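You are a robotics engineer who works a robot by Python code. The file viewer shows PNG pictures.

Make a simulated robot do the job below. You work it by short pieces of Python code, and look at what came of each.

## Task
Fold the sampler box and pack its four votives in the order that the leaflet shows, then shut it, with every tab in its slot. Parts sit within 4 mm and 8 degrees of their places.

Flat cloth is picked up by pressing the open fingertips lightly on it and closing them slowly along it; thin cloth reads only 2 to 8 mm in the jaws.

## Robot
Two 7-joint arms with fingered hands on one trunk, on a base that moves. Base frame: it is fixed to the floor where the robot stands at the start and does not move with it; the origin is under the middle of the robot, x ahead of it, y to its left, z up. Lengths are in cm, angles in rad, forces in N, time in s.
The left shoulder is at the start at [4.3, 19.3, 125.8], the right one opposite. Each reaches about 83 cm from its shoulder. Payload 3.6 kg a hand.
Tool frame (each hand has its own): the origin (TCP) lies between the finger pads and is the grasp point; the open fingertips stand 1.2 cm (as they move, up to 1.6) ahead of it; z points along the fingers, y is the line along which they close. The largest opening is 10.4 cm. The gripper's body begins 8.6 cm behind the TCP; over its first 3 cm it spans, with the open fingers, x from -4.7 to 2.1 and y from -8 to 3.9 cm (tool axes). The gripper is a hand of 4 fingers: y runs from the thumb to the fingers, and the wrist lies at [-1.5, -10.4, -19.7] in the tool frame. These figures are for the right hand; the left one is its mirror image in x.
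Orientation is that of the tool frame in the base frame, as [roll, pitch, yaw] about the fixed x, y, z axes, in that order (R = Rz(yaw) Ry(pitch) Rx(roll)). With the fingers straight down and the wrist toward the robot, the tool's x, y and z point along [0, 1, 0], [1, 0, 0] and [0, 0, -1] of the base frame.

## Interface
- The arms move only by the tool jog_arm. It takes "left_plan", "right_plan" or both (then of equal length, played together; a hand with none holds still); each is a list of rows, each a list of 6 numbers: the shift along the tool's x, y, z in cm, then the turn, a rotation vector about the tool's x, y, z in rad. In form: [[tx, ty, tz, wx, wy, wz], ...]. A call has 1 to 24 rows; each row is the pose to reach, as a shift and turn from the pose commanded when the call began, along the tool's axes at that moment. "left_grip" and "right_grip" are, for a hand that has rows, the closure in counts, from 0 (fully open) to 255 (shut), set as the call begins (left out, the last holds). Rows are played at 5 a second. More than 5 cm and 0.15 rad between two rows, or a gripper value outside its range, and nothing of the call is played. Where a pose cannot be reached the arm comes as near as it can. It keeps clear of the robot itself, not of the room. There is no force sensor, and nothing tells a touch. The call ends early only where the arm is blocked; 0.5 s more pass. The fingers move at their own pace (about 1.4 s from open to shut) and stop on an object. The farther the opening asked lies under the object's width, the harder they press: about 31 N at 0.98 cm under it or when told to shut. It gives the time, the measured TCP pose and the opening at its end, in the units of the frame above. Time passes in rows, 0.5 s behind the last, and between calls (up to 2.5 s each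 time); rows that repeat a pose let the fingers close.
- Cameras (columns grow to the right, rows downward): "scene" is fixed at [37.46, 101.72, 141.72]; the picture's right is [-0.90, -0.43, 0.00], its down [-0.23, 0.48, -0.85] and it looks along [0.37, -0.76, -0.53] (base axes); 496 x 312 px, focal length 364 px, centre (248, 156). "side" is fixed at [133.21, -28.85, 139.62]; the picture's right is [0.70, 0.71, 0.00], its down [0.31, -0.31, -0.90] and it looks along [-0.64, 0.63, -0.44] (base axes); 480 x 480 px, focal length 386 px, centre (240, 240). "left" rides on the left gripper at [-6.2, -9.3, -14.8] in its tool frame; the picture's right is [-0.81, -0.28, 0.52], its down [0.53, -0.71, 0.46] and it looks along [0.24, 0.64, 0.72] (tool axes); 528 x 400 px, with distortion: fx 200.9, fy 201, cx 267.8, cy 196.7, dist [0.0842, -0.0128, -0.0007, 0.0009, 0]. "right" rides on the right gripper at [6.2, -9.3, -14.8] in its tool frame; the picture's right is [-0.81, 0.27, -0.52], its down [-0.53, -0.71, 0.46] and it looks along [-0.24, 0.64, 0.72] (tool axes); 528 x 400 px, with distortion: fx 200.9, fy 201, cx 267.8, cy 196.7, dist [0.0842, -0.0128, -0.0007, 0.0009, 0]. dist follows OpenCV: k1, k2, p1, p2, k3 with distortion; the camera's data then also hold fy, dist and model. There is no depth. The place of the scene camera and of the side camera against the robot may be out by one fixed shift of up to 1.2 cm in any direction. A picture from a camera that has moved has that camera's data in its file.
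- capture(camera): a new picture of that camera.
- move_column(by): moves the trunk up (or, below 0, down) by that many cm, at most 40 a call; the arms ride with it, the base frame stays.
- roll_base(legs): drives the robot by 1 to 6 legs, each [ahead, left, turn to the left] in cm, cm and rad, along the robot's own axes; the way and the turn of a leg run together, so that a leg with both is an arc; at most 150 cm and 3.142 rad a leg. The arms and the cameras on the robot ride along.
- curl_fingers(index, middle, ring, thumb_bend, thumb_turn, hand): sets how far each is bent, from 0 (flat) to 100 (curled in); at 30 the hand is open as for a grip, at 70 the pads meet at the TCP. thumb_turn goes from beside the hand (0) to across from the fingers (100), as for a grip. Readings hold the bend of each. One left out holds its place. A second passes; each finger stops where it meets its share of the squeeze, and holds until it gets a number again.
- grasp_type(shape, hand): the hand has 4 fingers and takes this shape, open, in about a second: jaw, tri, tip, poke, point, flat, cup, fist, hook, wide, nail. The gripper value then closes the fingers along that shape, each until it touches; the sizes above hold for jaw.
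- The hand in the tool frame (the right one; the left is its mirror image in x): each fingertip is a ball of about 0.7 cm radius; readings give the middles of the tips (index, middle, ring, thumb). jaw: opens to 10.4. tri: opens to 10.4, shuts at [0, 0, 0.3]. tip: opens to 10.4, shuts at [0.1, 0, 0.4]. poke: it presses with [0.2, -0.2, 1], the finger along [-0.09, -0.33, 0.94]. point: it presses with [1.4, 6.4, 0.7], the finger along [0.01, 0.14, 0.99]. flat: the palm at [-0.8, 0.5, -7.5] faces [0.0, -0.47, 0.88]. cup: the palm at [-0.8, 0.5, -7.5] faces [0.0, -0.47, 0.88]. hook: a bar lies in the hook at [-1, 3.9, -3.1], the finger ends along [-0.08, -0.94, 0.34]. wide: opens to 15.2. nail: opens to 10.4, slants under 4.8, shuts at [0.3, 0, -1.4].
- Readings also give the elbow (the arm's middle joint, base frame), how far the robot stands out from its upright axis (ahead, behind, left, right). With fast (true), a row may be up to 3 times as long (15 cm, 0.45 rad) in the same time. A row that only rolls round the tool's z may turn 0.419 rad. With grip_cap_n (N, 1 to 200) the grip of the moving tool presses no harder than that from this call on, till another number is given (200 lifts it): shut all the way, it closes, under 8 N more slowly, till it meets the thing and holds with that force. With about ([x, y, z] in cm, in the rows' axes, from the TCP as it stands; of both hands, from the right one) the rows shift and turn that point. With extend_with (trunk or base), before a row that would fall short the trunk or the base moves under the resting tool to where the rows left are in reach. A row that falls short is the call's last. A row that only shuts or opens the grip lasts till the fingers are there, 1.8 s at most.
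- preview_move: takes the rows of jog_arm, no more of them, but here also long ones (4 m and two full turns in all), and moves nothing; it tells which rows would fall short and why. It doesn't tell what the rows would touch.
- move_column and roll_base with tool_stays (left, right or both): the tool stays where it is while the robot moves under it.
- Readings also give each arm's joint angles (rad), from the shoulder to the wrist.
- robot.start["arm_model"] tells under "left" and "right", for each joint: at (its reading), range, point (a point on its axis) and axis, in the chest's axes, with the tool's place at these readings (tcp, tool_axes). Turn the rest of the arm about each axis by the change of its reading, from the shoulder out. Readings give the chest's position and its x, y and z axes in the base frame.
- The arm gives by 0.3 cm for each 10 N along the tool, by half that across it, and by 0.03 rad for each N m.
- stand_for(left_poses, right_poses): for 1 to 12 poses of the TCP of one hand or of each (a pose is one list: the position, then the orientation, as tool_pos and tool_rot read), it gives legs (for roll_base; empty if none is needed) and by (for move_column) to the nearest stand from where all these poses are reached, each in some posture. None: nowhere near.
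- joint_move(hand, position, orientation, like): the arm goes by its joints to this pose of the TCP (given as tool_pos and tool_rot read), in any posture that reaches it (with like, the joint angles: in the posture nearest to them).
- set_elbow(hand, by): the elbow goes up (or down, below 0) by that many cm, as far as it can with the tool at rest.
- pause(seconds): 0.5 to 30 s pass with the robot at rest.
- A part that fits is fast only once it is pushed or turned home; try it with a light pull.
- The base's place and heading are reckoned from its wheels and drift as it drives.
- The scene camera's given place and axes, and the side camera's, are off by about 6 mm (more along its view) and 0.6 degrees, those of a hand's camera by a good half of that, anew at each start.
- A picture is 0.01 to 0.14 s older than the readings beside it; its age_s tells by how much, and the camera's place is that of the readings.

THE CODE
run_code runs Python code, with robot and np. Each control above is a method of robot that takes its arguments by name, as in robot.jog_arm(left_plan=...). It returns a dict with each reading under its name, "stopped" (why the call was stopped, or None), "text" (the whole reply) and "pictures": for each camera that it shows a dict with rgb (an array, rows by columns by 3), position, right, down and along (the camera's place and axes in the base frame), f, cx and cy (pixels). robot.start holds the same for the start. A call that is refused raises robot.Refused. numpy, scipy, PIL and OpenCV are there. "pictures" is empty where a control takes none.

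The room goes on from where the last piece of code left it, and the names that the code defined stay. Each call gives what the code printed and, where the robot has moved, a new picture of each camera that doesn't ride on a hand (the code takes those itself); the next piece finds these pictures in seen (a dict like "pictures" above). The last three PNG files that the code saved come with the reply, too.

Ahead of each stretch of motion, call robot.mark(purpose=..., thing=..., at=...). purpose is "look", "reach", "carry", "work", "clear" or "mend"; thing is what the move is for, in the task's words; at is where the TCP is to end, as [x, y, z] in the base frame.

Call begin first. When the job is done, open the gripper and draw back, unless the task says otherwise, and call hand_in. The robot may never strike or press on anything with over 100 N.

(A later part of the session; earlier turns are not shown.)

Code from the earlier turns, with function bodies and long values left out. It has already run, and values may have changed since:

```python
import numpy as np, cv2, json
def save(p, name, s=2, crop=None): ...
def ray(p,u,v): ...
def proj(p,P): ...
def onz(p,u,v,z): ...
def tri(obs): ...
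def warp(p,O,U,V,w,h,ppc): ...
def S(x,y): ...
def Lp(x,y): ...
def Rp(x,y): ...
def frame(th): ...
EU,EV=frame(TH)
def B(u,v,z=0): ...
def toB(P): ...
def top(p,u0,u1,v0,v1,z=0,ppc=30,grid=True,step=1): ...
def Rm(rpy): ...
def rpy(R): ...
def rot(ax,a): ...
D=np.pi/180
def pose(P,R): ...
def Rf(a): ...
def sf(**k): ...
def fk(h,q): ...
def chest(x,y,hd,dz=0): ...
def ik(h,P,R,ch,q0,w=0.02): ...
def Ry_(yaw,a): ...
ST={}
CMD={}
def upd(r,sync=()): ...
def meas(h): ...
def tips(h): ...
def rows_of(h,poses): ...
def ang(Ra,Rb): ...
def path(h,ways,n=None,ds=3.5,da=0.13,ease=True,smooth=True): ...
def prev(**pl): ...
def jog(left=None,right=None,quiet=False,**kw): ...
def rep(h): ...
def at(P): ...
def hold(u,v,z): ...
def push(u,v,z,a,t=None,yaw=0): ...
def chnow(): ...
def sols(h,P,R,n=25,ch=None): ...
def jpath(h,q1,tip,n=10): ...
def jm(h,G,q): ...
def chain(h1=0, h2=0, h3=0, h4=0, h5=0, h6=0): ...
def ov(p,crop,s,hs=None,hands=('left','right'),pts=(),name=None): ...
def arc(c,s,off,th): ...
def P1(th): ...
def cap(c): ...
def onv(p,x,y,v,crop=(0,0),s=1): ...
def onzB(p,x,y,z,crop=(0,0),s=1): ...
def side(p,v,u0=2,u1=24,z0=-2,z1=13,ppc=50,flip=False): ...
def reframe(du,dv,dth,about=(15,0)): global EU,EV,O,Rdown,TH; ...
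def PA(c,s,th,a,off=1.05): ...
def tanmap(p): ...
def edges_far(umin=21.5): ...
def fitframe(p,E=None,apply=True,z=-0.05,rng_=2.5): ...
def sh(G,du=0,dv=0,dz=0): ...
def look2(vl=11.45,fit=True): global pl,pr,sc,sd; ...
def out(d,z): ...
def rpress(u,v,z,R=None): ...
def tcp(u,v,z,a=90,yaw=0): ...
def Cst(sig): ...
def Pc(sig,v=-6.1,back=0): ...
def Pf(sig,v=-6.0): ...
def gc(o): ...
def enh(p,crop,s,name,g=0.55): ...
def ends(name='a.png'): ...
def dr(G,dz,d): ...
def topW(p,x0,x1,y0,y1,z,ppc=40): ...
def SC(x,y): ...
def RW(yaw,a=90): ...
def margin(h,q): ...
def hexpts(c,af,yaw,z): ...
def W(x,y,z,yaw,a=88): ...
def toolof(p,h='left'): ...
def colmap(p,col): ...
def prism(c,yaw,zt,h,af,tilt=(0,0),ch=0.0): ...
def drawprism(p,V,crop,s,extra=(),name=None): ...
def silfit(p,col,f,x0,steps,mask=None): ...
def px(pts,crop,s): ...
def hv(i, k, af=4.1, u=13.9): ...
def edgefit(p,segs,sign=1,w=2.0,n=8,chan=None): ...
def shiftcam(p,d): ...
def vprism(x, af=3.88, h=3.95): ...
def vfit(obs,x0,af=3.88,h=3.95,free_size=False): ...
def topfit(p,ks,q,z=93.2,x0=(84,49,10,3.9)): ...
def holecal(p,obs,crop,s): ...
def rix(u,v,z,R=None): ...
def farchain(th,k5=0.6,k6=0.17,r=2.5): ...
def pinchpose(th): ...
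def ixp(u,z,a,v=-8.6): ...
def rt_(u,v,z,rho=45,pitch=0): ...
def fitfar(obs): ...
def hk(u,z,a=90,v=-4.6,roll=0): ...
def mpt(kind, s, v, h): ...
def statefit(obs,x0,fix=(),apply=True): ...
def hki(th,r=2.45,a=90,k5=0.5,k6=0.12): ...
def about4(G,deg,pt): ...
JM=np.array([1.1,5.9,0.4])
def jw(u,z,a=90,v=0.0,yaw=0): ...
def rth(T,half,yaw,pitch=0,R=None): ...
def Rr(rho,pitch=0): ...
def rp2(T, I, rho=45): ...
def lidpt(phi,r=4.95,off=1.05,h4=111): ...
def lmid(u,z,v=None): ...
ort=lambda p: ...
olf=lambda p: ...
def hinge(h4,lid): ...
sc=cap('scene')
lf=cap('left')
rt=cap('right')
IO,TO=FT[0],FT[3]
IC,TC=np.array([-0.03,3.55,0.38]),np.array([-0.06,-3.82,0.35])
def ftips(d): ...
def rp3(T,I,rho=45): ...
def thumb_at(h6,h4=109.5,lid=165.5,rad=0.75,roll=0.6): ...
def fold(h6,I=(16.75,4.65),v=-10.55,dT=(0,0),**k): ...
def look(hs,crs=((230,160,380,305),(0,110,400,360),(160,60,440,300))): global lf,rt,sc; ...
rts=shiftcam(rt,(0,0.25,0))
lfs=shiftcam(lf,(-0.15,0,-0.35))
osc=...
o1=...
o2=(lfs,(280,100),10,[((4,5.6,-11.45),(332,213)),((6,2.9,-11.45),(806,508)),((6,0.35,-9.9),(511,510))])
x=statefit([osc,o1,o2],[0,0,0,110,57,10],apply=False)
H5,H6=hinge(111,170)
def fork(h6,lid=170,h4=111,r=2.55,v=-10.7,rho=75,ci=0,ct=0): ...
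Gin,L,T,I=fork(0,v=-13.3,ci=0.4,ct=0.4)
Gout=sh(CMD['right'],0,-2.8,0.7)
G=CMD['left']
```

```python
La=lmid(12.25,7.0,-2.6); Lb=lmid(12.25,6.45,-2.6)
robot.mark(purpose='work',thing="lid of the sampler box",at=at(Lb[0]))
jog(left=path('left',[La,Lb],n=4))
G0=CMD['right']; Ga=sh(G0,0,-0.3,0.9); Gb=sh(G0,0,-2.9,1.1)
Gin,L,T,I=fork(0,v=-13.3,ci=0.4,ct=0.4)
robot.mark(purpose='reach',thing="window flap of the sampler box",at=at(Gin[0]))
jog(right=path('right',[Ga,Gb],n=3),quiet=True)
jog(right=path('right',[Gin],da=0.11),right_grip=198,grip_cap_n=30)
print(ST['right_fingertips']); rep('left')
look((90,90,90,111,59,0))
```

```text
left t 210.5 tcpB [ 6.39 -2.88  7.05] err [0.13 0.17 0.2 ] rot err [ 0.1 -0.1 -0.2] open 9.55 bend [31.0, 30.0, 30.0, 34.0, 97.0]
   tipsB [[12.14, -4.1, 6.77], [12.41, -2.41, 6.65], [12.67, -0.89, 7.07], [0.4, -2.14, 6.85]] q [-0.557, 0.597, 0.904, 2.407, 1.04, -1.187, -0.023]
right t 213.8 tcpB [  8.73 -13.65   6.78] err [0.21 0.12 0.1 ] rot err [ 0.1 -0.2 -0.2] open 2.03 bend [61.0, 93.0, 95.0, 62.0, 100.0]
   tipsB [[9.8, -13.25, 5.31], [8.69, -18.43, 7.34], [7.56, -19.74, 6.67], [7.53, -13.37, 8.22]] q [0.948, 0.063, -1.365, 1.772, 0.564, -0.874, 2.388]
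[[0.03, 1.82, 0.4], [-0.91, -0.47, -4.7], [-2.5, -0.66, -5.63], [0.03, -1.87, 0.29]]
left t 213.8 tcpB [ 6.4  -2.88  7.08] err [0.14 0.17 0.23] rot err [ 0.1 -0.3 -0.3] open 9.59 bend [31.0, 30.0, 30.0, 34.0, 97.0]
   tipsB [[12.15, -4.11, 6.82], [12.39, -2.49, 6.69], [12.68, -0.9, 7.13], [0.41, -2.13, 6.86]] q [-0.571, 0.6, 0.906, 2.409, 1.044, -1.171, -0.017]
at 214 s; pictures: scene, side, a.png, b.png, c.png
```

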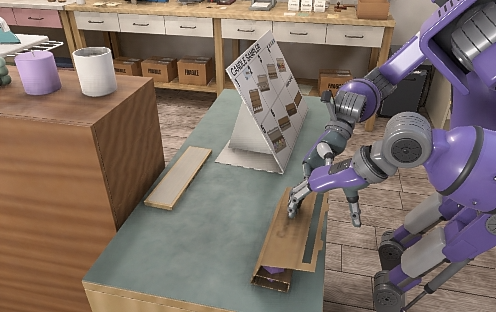

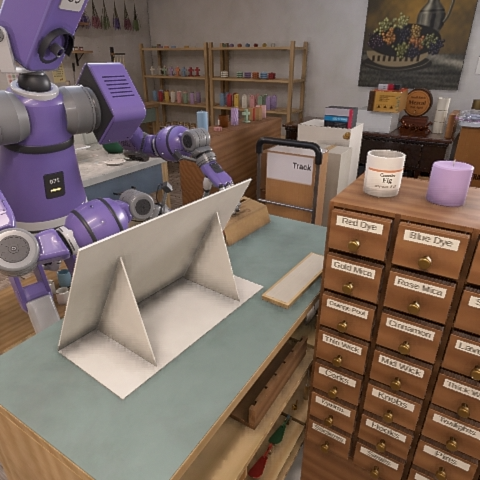

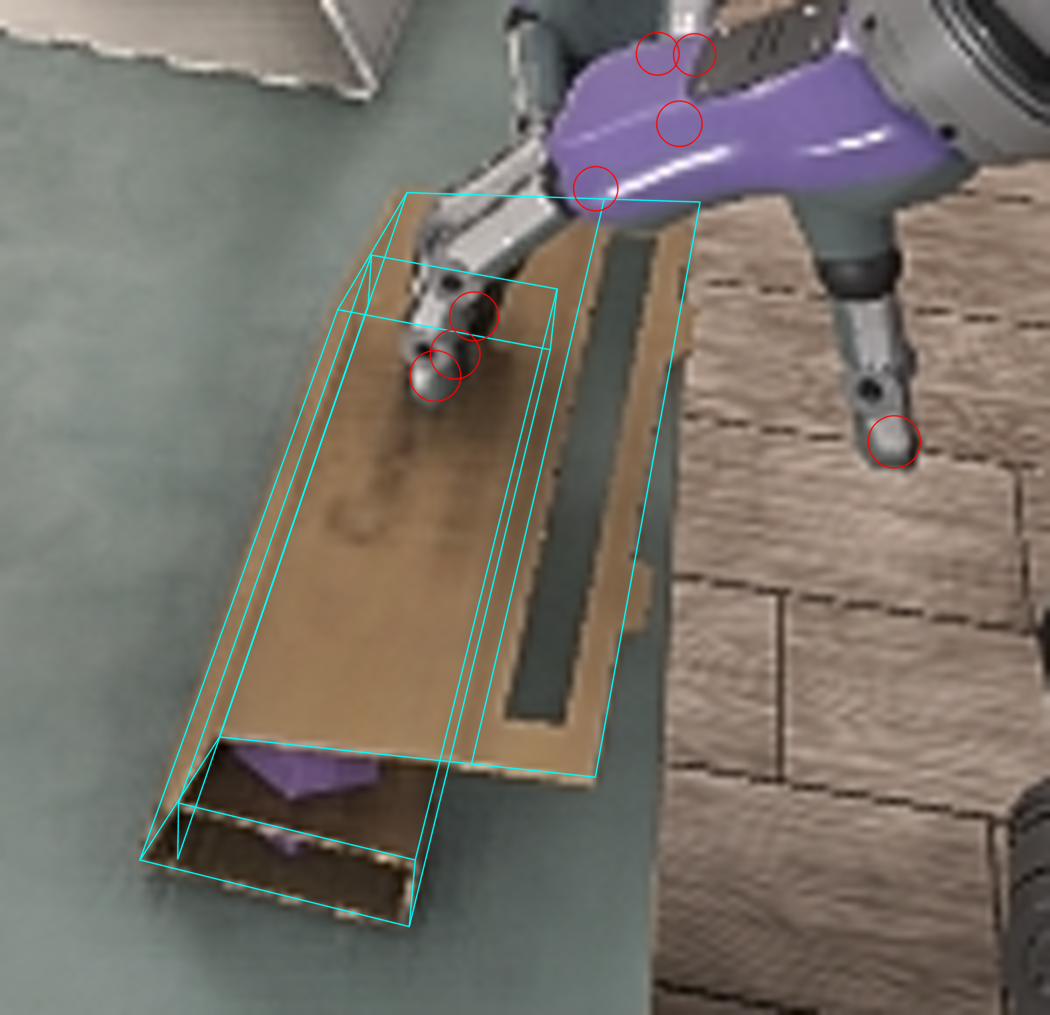

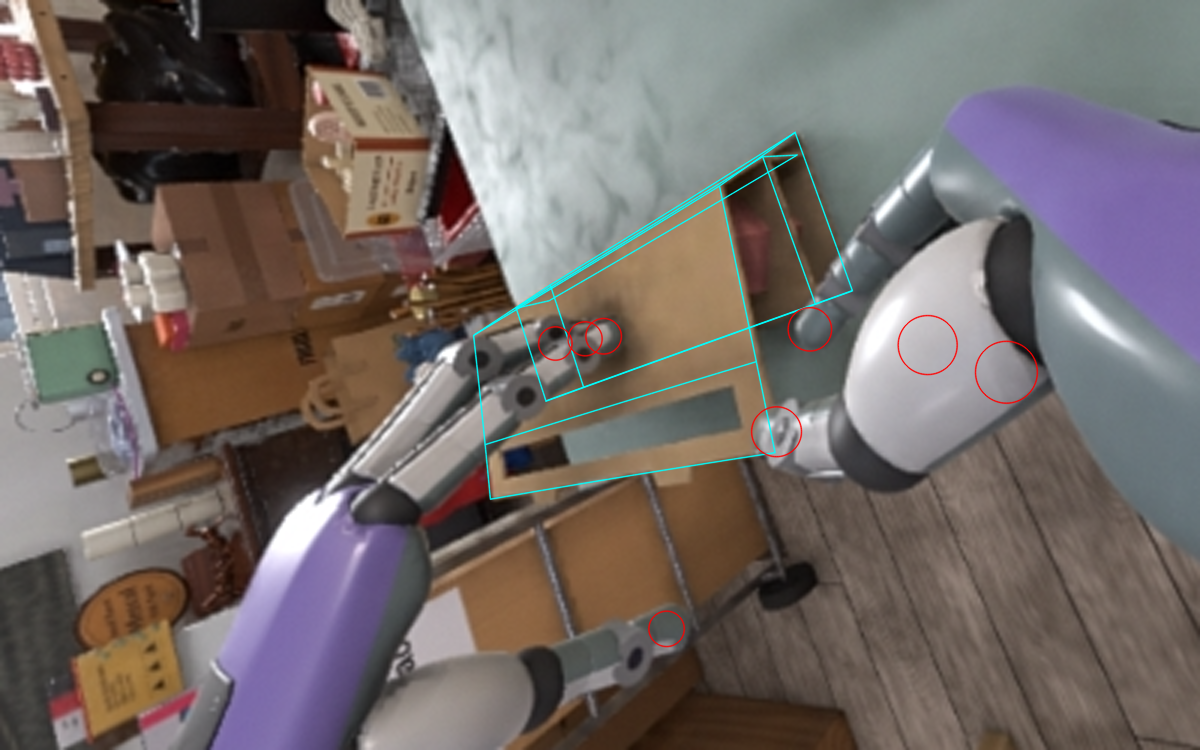

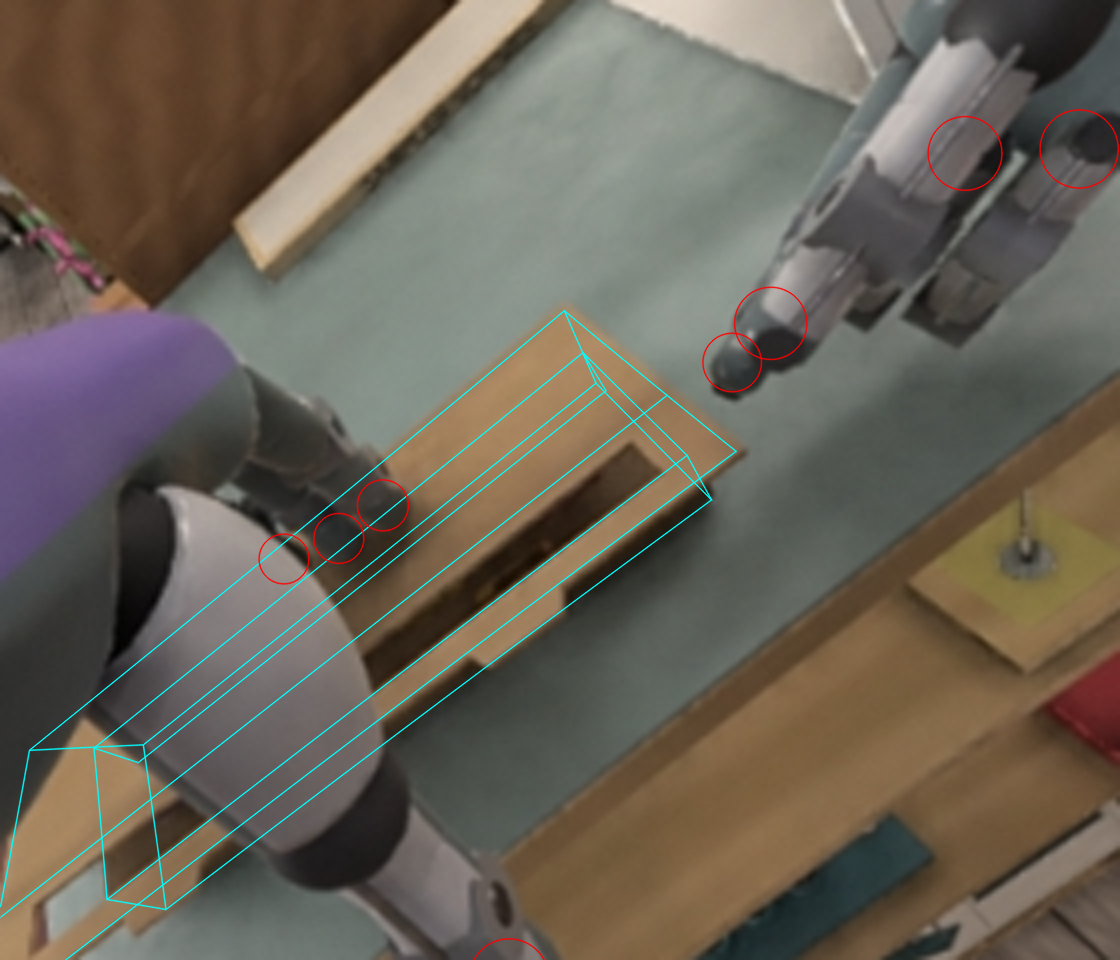

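```python
FT=np.array(ST['right_fingertips'])
TAB=[(2*0.75,np.array([0.05,-0.78,0.32]),np.array([0.05,0.72,0.42])),(np.linalg.norm(FT[0]-FT[3]),FT[3],FT[0]),(7.37,TC,IC),(10.81,np.array([0.02,-5.5,0.23]),np.array([-0.01,5.31,0.44])),(11.6,TO,IO)]
def ftips(d):
    ds=[t[0] for t in TAB]
    return tuple(np.array([np.interp(d,ds,[t[j][k] for t in TAB]) for k in range(3)]) for j in(1,2))
RERR=np.array([0.18,0.1,0.1])
def fork2(h6,lid=171.5,h4=111,v=-10.7,rho=75,Dd=None):
    H5,H6=hinge(h4,lid); a=(lid+h6)*D; d=np.array([np.cos(a),np.sin(a)]); n=np.array([d[1],-d[0]])
    I=H6+0.7*d-0.78*n; T=H6+2.6*d+0.92*n
    if Dd: M=(I+T)/2; e=(I-T)/np.linalg.norm(I-T); I=M+e*Dd/2; T=M-e*Dd/2
    G,L=rp3((T[0],v,T[1]),(I[0],v,I[1]),rho); return sh(G,*(-RERR)),L,T,I
Ga,L,T,I=fork2(-1,v=-12.9,Dd=3.69); Gb=fork2(-1,Dd=3.69)[0]; print(T,I, fork2(0)[1:],gc(fork2(0)[1]-1.45))
robot.mark(purpose='reach',thing="window flap of the sampler box",at=at(Gb[0]))
jog(right=path('right',[Ga,Gb],n=5))
ps=[fork2(h)[0] for h in (0,2,7,14,21,28,35,40)]
robot.mark(purpose='work',thing="window flap of the sampler box",at=at(ps[-1][0]))
jog(right=ps,right_grip=226,grip_cap_n=25)
print(ST['right_fingertips']); rep('left')
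look((90,90,90,111,60.5,40))
```

```text
[6.59 7.93] [8.9  5.05] (np.float64(2.5495097567963927), array([6.93, 7.44]), array([8.55, 5.48])) 228
right t 215.5 tcpB [  7.83 -11.17   6.41] err [ 0.21 -0.03 -0.  ] rot err [-0.1  0.  -0.2] open 2.16 bend [61.0, 93.0, 95.0, 62.0, 100.0]
   tipsB [[8.93, -10.84, 4.94], [7.69, -15.93, 7.1], [6.54, -17.23, 6.46], [6.49, -10.8, 7.86]] q [0.925, -0.026, -1.382, 1.721, 0.473, -0.923, 2.436]
right t 217.6 tcpB [  7.94 -11.13   5.4 ] err [0.18 0.03 0.11] rot err [ 0.1 -0.   0.2] open 1.37 bend [68.0, 100.0, 100.0, 66.0, 100.0]
   tipsB [[9.01, -10.89, 5.24], [7.66, -17.0, 6.16], [7.1, -18.07, 4.88], [7.18, -10.91, 5.87]] q [0.752, 0.01, -1.489, 1.703, -0.412, -0.696, 2.44]
[[0.09, 1.07, 0.26], [-0.84, -0.19, -5.86], [-2.43, -0.49, -6.56], [0.37, -0.83, 0.1]]
left t 217.6 tcpB [ 6.4  -2.87  7.05] err [0.13 0.18 0.2 ] rot err [ 0.1 -0.2 -0.3] open 9.62 bend [31.0, 30.0, 30.0, 34.0, 97.0]
   tipsB [[12.14, -4.1, 6.78], [12.38, -2.48, 6.64], [12.67, -0.89, 7.09], [0.4, -2.12, 6.84]] q [-0.571, 0.604, 0.908, 2.409, 1.045, -1.173, -0.016]
at 218 s; pictures: scene, side, a.png, b.png, c.png
```

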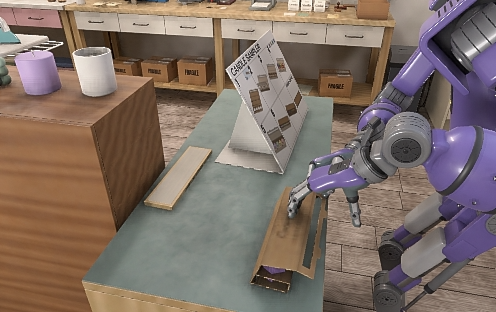

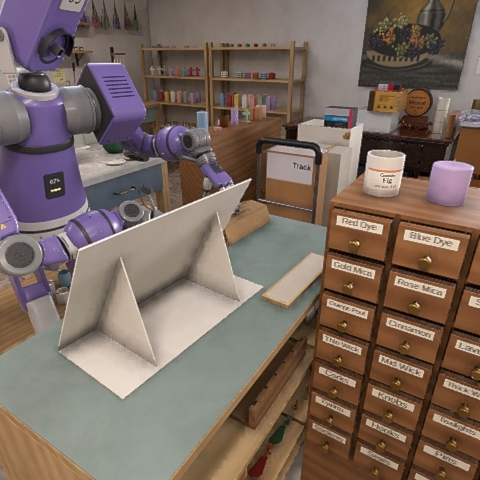

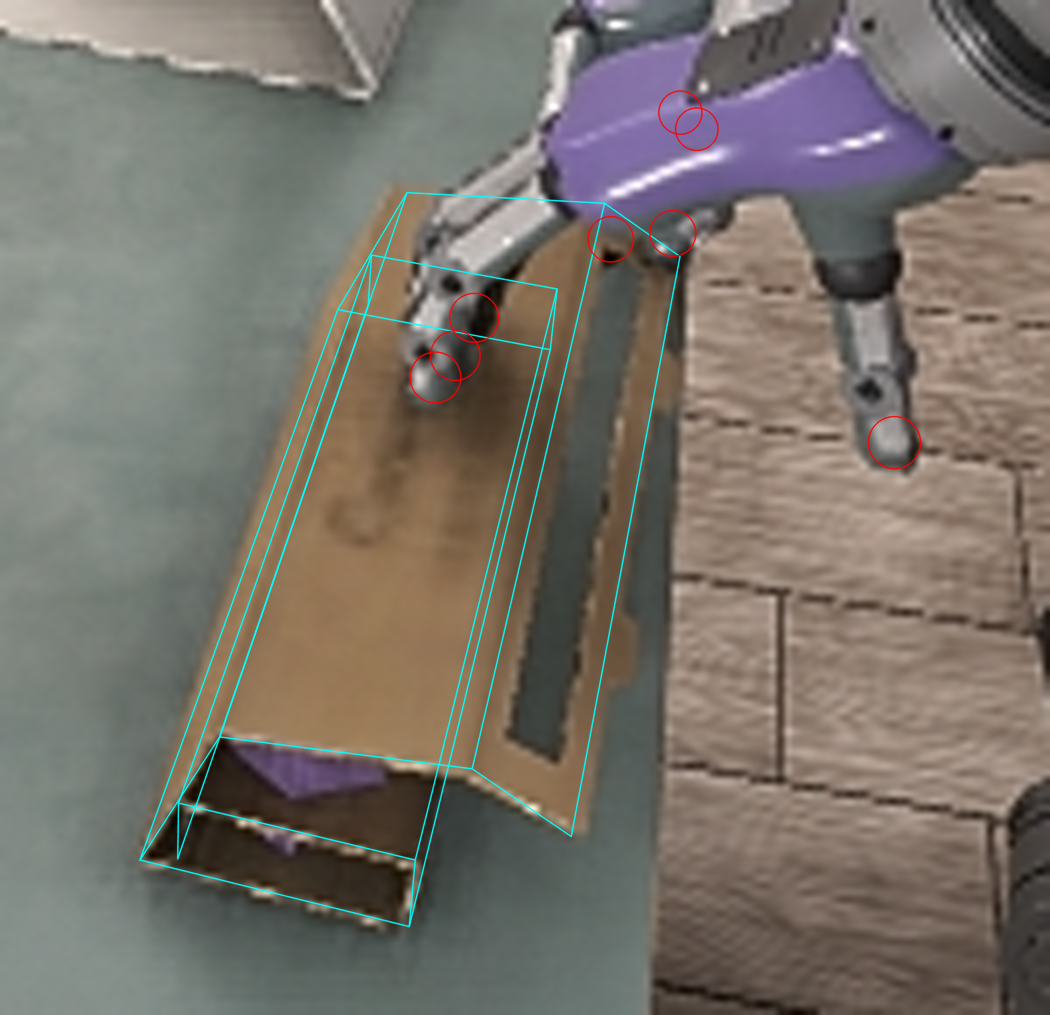

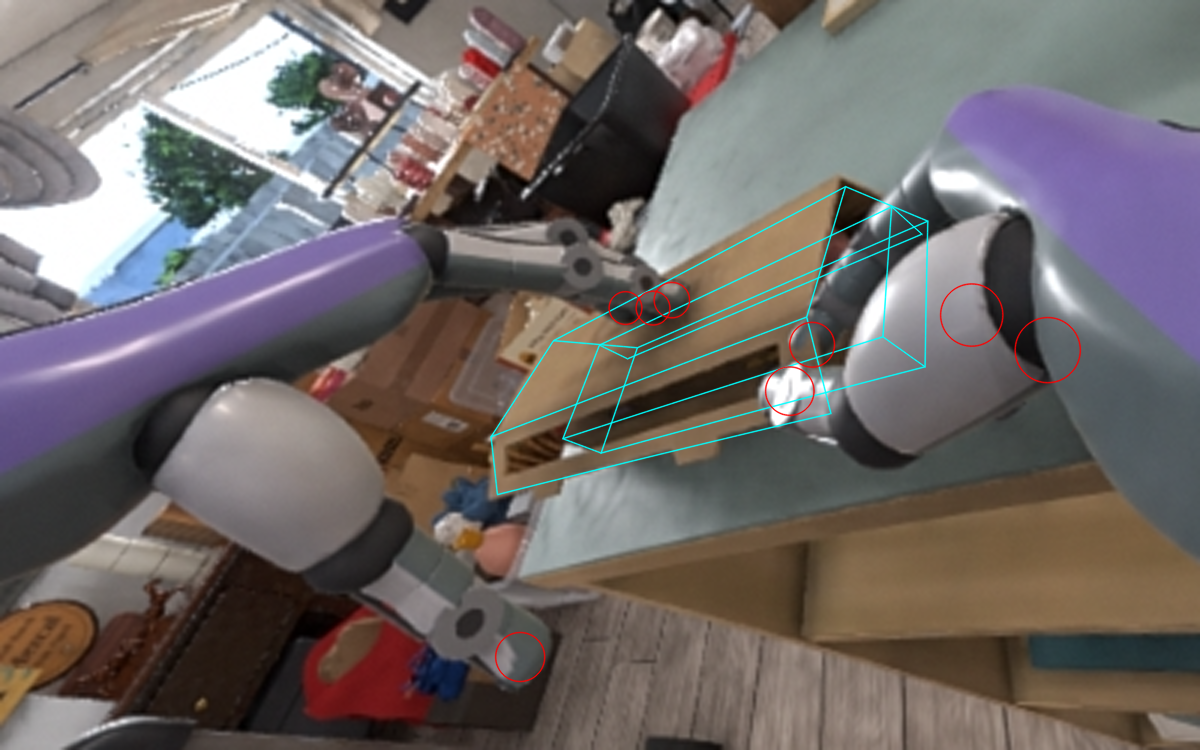

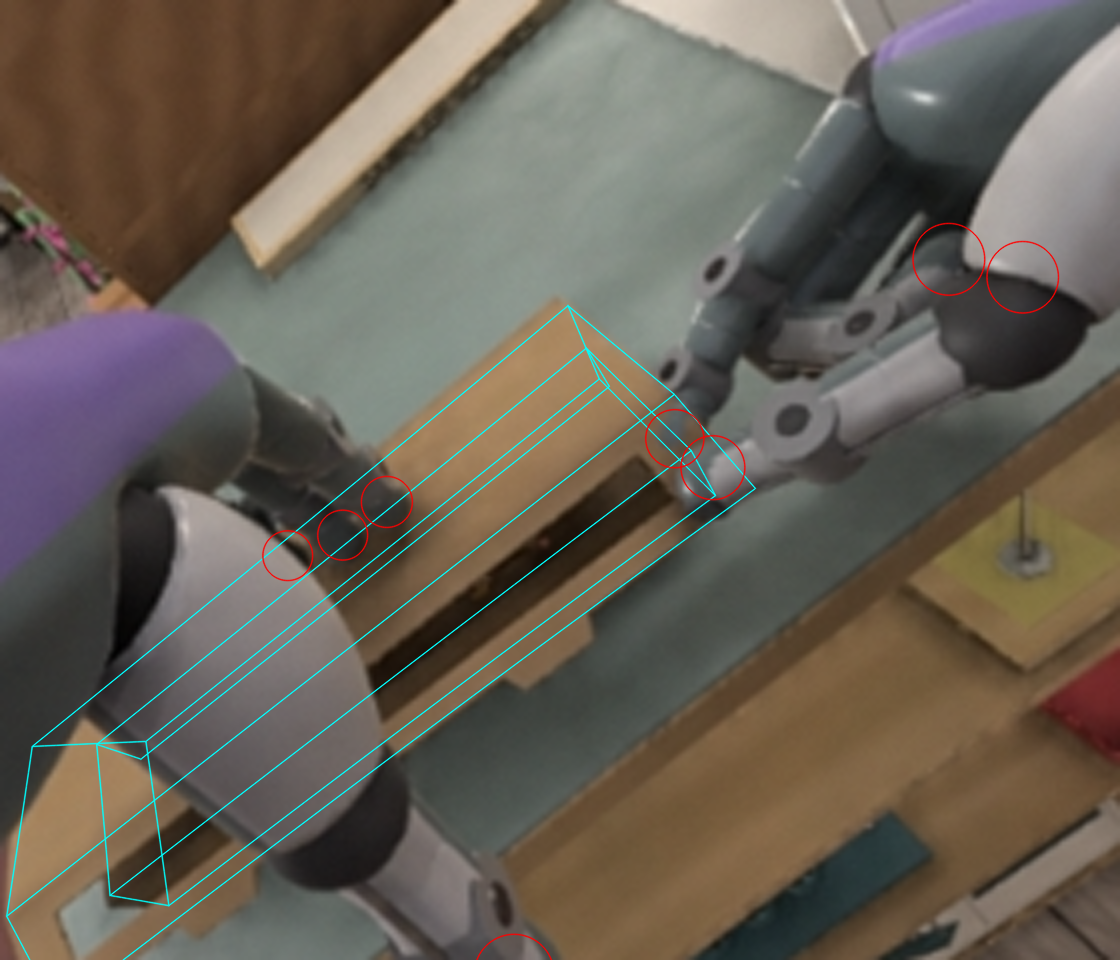

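```python
def about(G,u,z,deg):
    Q=rot(-EV,deg*D); C=B(u,0,z); return (C+Q@(G[0]-C),Q@G[1])
G0=CMD['right']
ps=[about(G0,9.3,6.05,a) for a in (4,11,18,25,32,37,39)]
r=prev(right=ps)
print(toB(ps[-1][0]))
if 'every row is in reach' in r['text']:
    robot.mark(purpose='work',thing="window flap of the sampler box",at=at(ps[-1][0]))
    jog(right=ps)
    print(ST['right_fingertips']); rep('left')
    look((90,90,90,111,60.5,75))
```

```text
every row is in reach
right fingertips at the last pose, as now bent (base frame): [[51.6, 39.3, 93.1], [50.7, 33.3, 92.8], [51.3, 32.2, 91.5], [49.6, 39.0, 92.1]]
[  8.58 -11.16   4.49]
right t 221.8 tcpB [  8.56 -11.06   4.55] err [-0.02  0.1   0.06] rot err [0.1 1.9 0.2] open 1.16 bend [66.0, 94.0, 96.0, 65.0, 100.0]
   tipsB [[9.64, -10.7, 5.12], [7.87, -16.06, 4.62], [8.17, -17.21, 3.29], [7.33, -10.68, 4.36]] q [0.709, -0.01, -1.557, 1.417, -1.585, -0.59, 3.028]
[[0.11, 1.21, 0.39], [-0.92, -0.39, -4.95], [-2.49, -0.69, -5.74], [0.47, -1.19, 0.22]]
left t 221.8 tcpB [ 6.38 -2.88  7.03] err [0.12 0.17 0.18] rot err [ 0.1 -0.2 -0.3] open 9.61 bend [31.0, 30.0, 30.0, 34.0, 97.0]
   tipsB [[12.13, -4.11, 6.76], [12.37, -2.49, 6.62], [12.66, -0.9, 7.07], [0.39, -2.13, 6.82]] q [-0.571, 0.602, 0.904, 2.407, 1.042, -1.173, -0.016]
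at 222 s; pictures: scene, side, a.png, b.png, c.png
```

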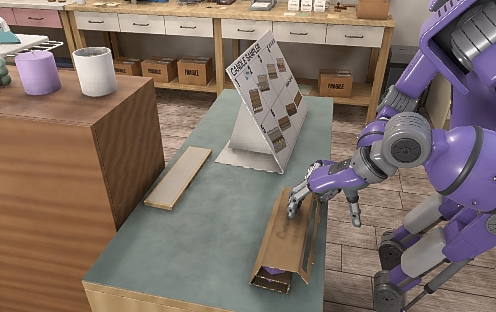

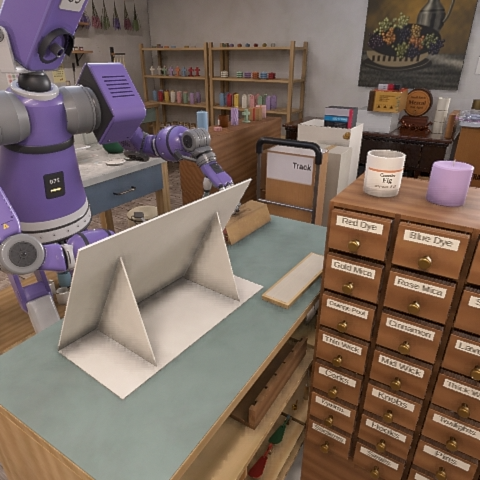

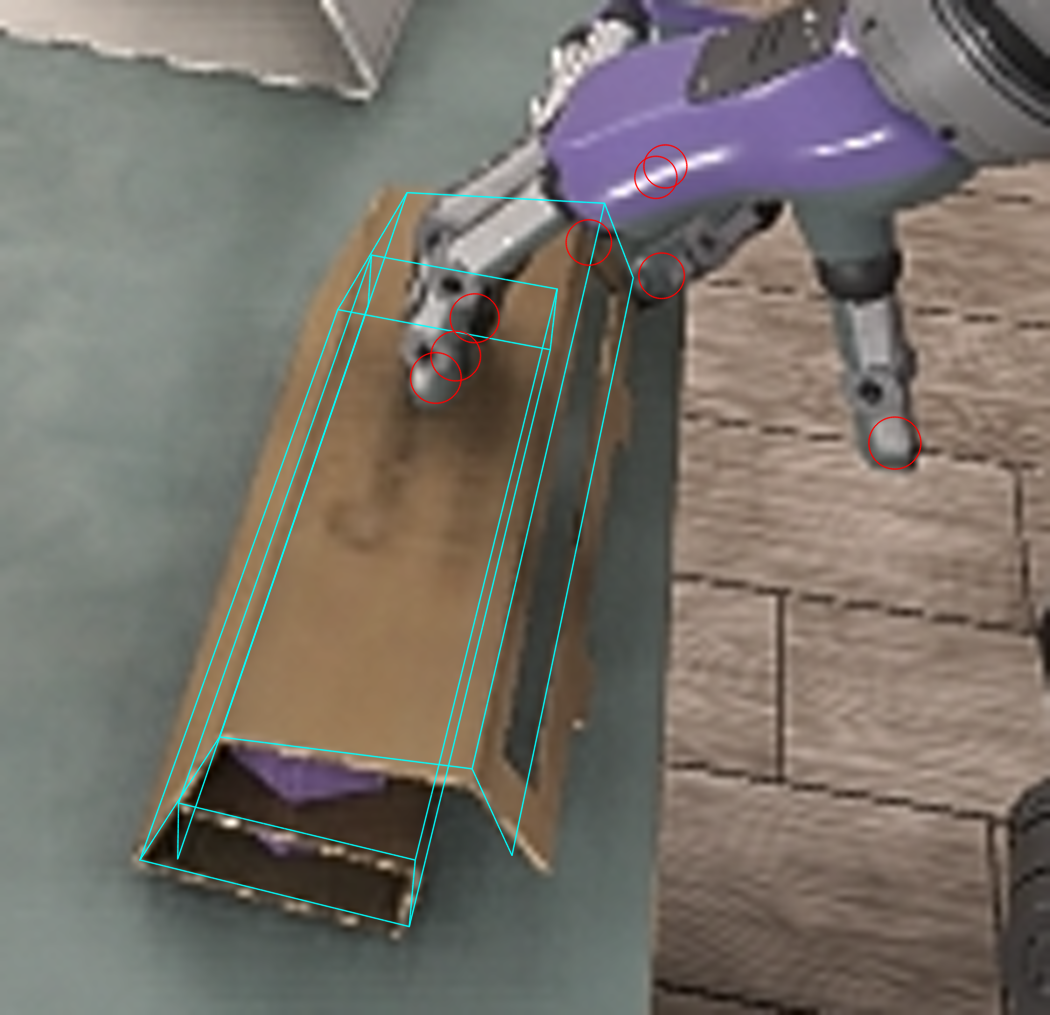

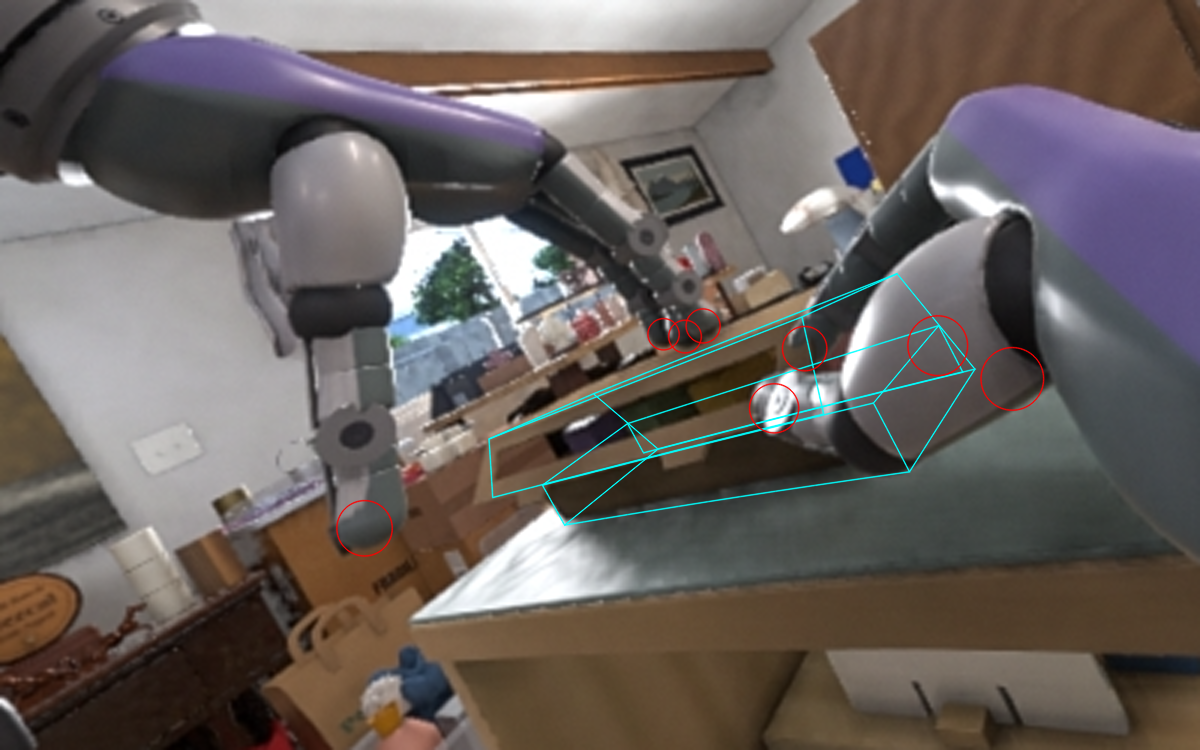

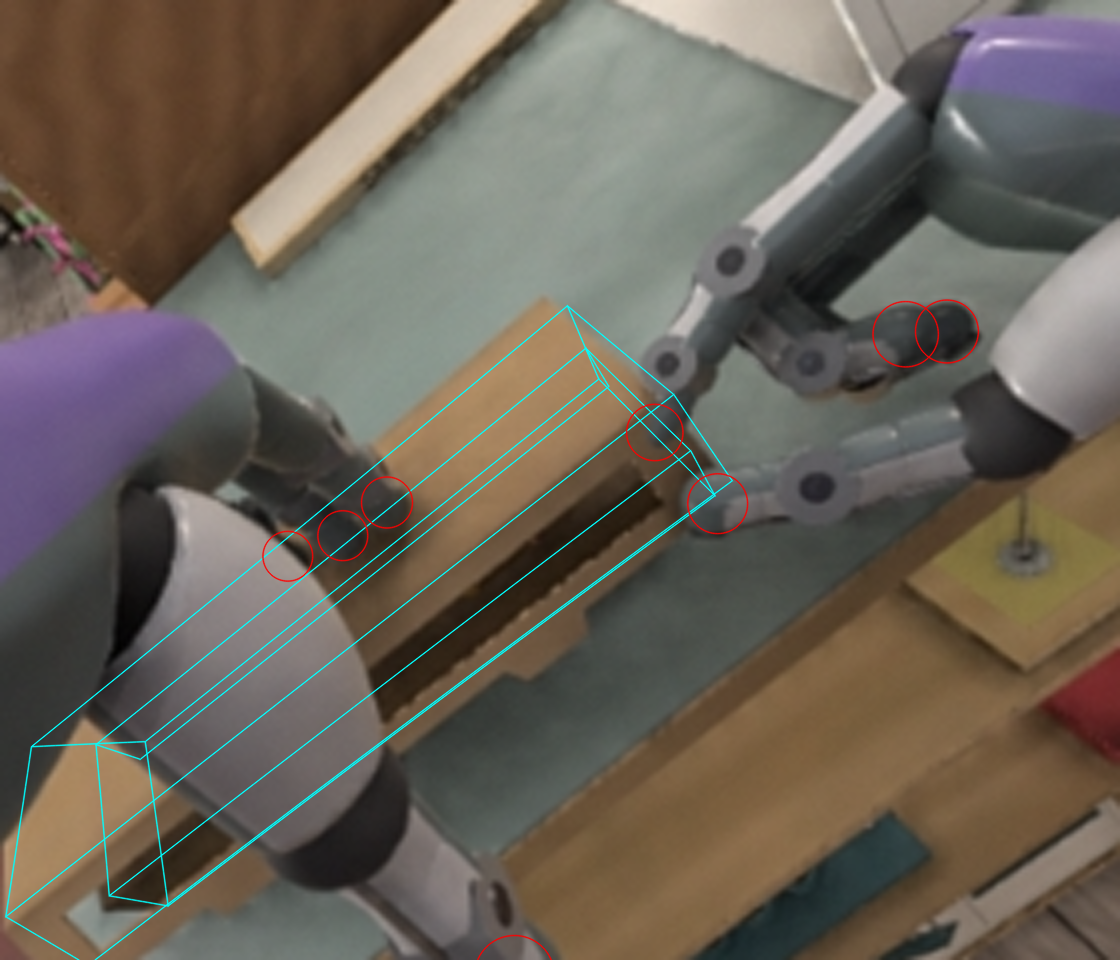

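```python
robot.mark(purpose='work',thing="window flap of the sampler box",at=at(CMD['right'][0]))
G=sh(CMD['right'],0.1,0,0.05)
jog(right=[G,G,G],right_grip=255,grip_cap_n=31)
print(ST['right_fingertips']); rep('left')
look((90,90,90,111,60.5,75))
enh(sc,(240,255,330,305),12,'b.png',0.6)
```

```text
right t 223.4 tcpB [  8.84 -11.01   4.52] err [ 0.16  0.15 -0.02] rot err [-0.   1.8  0.3] open 0.62 bend [71.0, 99.0, 100.0, 69.0, 100.0]
   tipsB [[9.23, -10.79, 4.93], [8.07, -16.6, 4.78], [8.59, -17.76, 3.54], [8.19, -10.79, 4.66]] q [0.71, -0.014, -1.553, 1.415, -1.576, -0.581, 3.019]
[[0.24, 0.53, 0.18], [-0.87, -0.37, -5.57], [-2.47, -0.44, -6.35], [0.46, -0.52, 0.09]]
left t 223.4 tcpB [ 6.2  -2.84  7.34] err [-0.07  0.21  0.49] rot err [ 0.1 -0.8 -0.3] open 9.62 bend [31.0, 30.0, 30.0, 34.0, 97.0]
   tipsB [[11.95, -4.07, 7.13], [12.19, -2.45, 6.99], [12.47, -0.86, 7.44], [0.21, -2.09, 7.07]] q [-0.571, 0.599, 0.909, 2.41, 1.045, -1.168, -0.021]
at 224 s; pictures: scene, side, a.png, c.png, b.png
```

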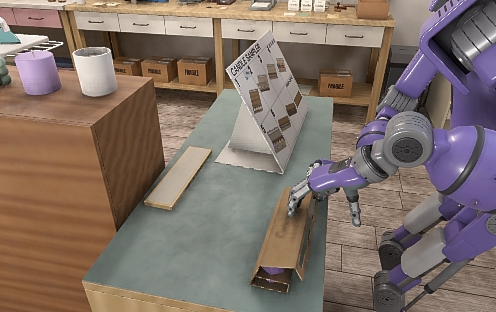

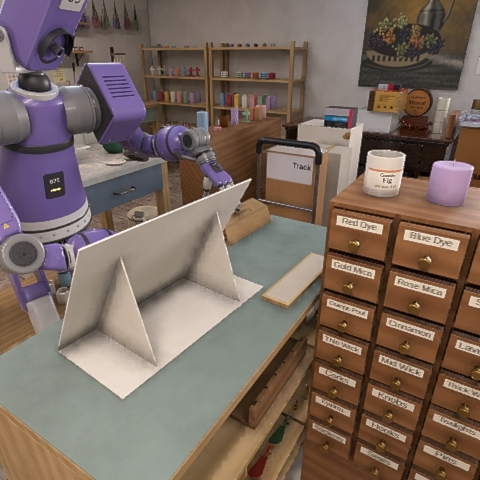

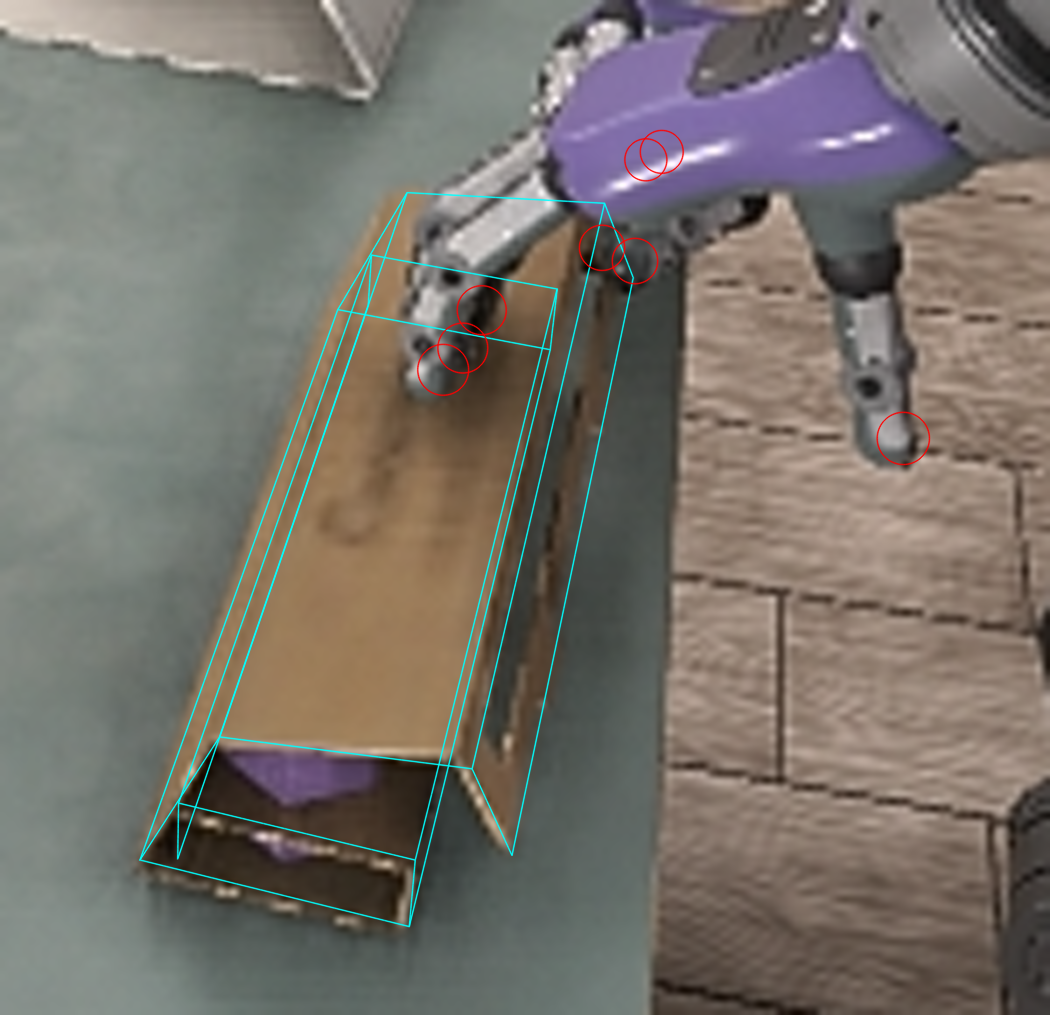

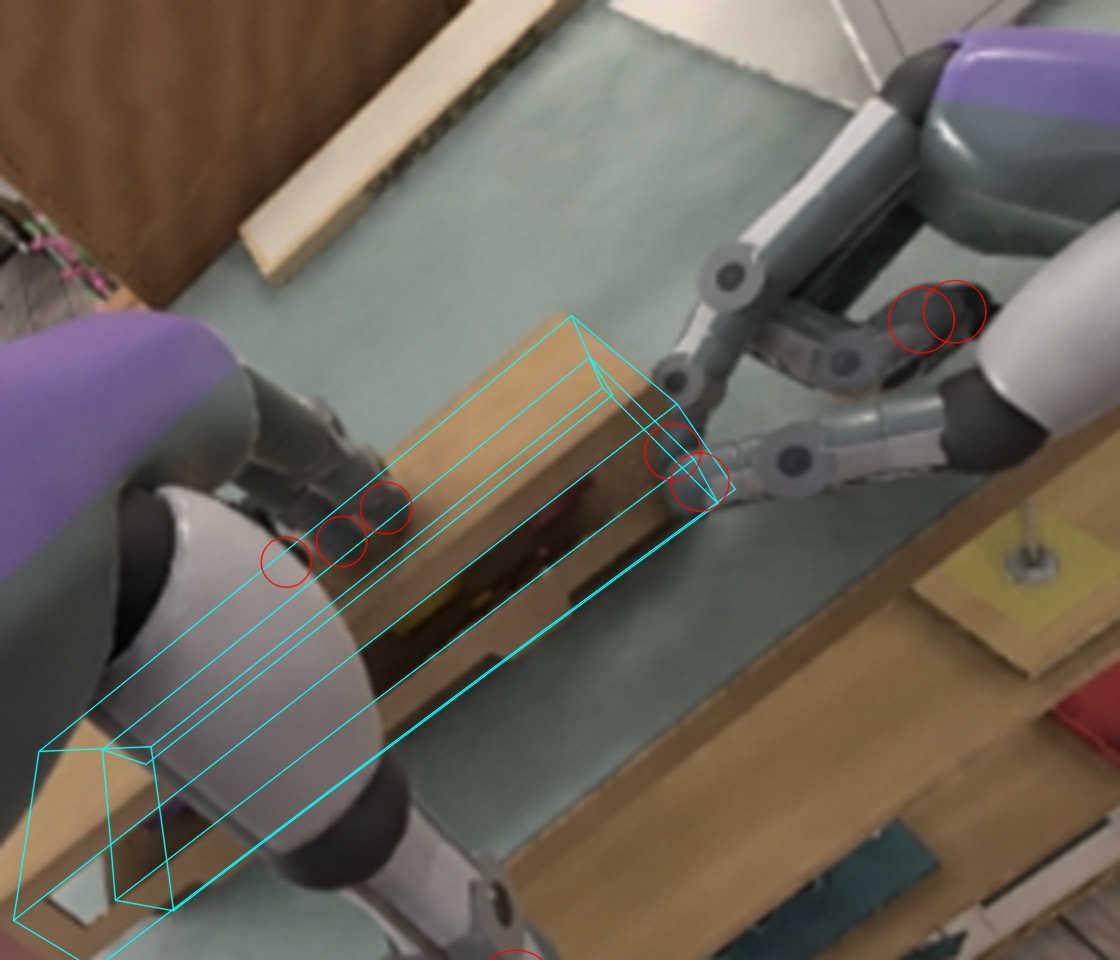

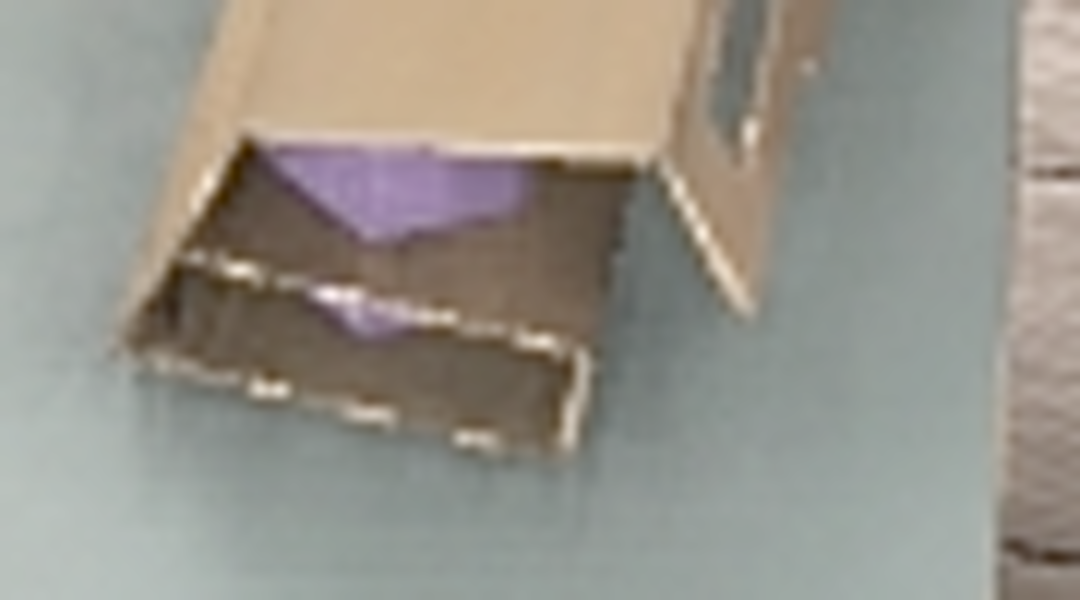

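```python
osc=(sc,(240,255),12,[(('t',(10.35,0),11.45),(568,452)),(('t',(10.35,2.47),11.45),(585,352)),(('t',(17.5,0),11.45),(125,352)),((4,5.6,11.45),(243,130)),((5,6.2,11.45),(658,160)),((6,2.9,11.45),(752,316))])
statefit([osc],[0,0,0,110,57,75],fix=(2,),apply=False)
G1=fork2(28,Dd=3.6)[0]; G1=sh(G1,0.1,0,-0.1)
Gm=sh(about(CMD['right'],9.3,6.05,-12),0,0,-0.2)
G2=sh(G1,0,-2.6,0)
G3=sh(rp3((5.6,-13.2,5.9),(17.15,-13.2,4.7),50)[0],*(-RERR))
p1=path('right',[Gm,G1,G2],da=0.14,ds=1.3)
robot.mark(purpose='reach',thing="window flap of the sampler box",at=at(G3[0]))
jog(right=p1,right_grip=200,grip_cap_n=25)
jog(right=path('right',[G3],da=0.1),right_grip=0)
print(ST['right_fingertips']); rep('left')
look((90,90,90,111,60.5,36))
```

```text
[  0.12   0.24   0.   109.86  57.76  74.09] [ 1.   0.8  0.4 -0.3 -1.5 -0.6 -0.6 -0.   0.7  0.2 -0.  -0.4]
right t 226.4 tcpB [  7.73 -13.56   5.74] err [-0.01  0.19  0.23] rot err [-0.1  2.  -0. ] open 2.45 bend [61.0, 93.0, 95.0, 61.0, 100.0]
   tipsB [[9.31, -13.27, 4.95], [7.4, -18.24, 6.36], [6.55, -19.6, 5.17], [6.02, -13.23, 6.48]] q [0.86, 0.084, -1.497, 1.812, -0.077, -0.787, 2.468]
right t 228.3 tcpB [ 11.47 -13.42   5.38] err [0.07 0.04 0.1 ] rot err [-0.   1.6  0. ] open 8.97 bend [32.0, 93.0, 95.0, 35.0, 97.0]
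   tipsB [[17.16, -13.32, 4.5], [11.34, -17.49, 7.8], [10.97, -19.33, 7.12], [5.55, -13.29, 6.14]] q [1.171, -0.033, -1.62, 1.745, 0.119, -1.047, 2.189]
[[0.0, 5.76, 0.19], [-0.8, -0.41, -4.65], [-2.54, -0.67, -5.6], [0.03, -5.97, 0.07]]
left t 228.3 tcpB [ 6.35 -3.01  7.07] err [0.09 0.04 0.22] rot err [ 0.  -0.3 -0.2] open 9.62 bend [31.0, 30.0, 30.0, 34.0, 97.0]
   tipsB [[12.1, -4.24, 6.81], [12.34, -2.61, 6.67], [12.62, -1.02, 7.12], [0.36, -2.28, 6.85]] q [-0.571, 0.602, 0.906, 2.407, 1.044, -1.171, -0.017]
at 229 s; pictures: scene, side, a.png, b.png, c.png
```

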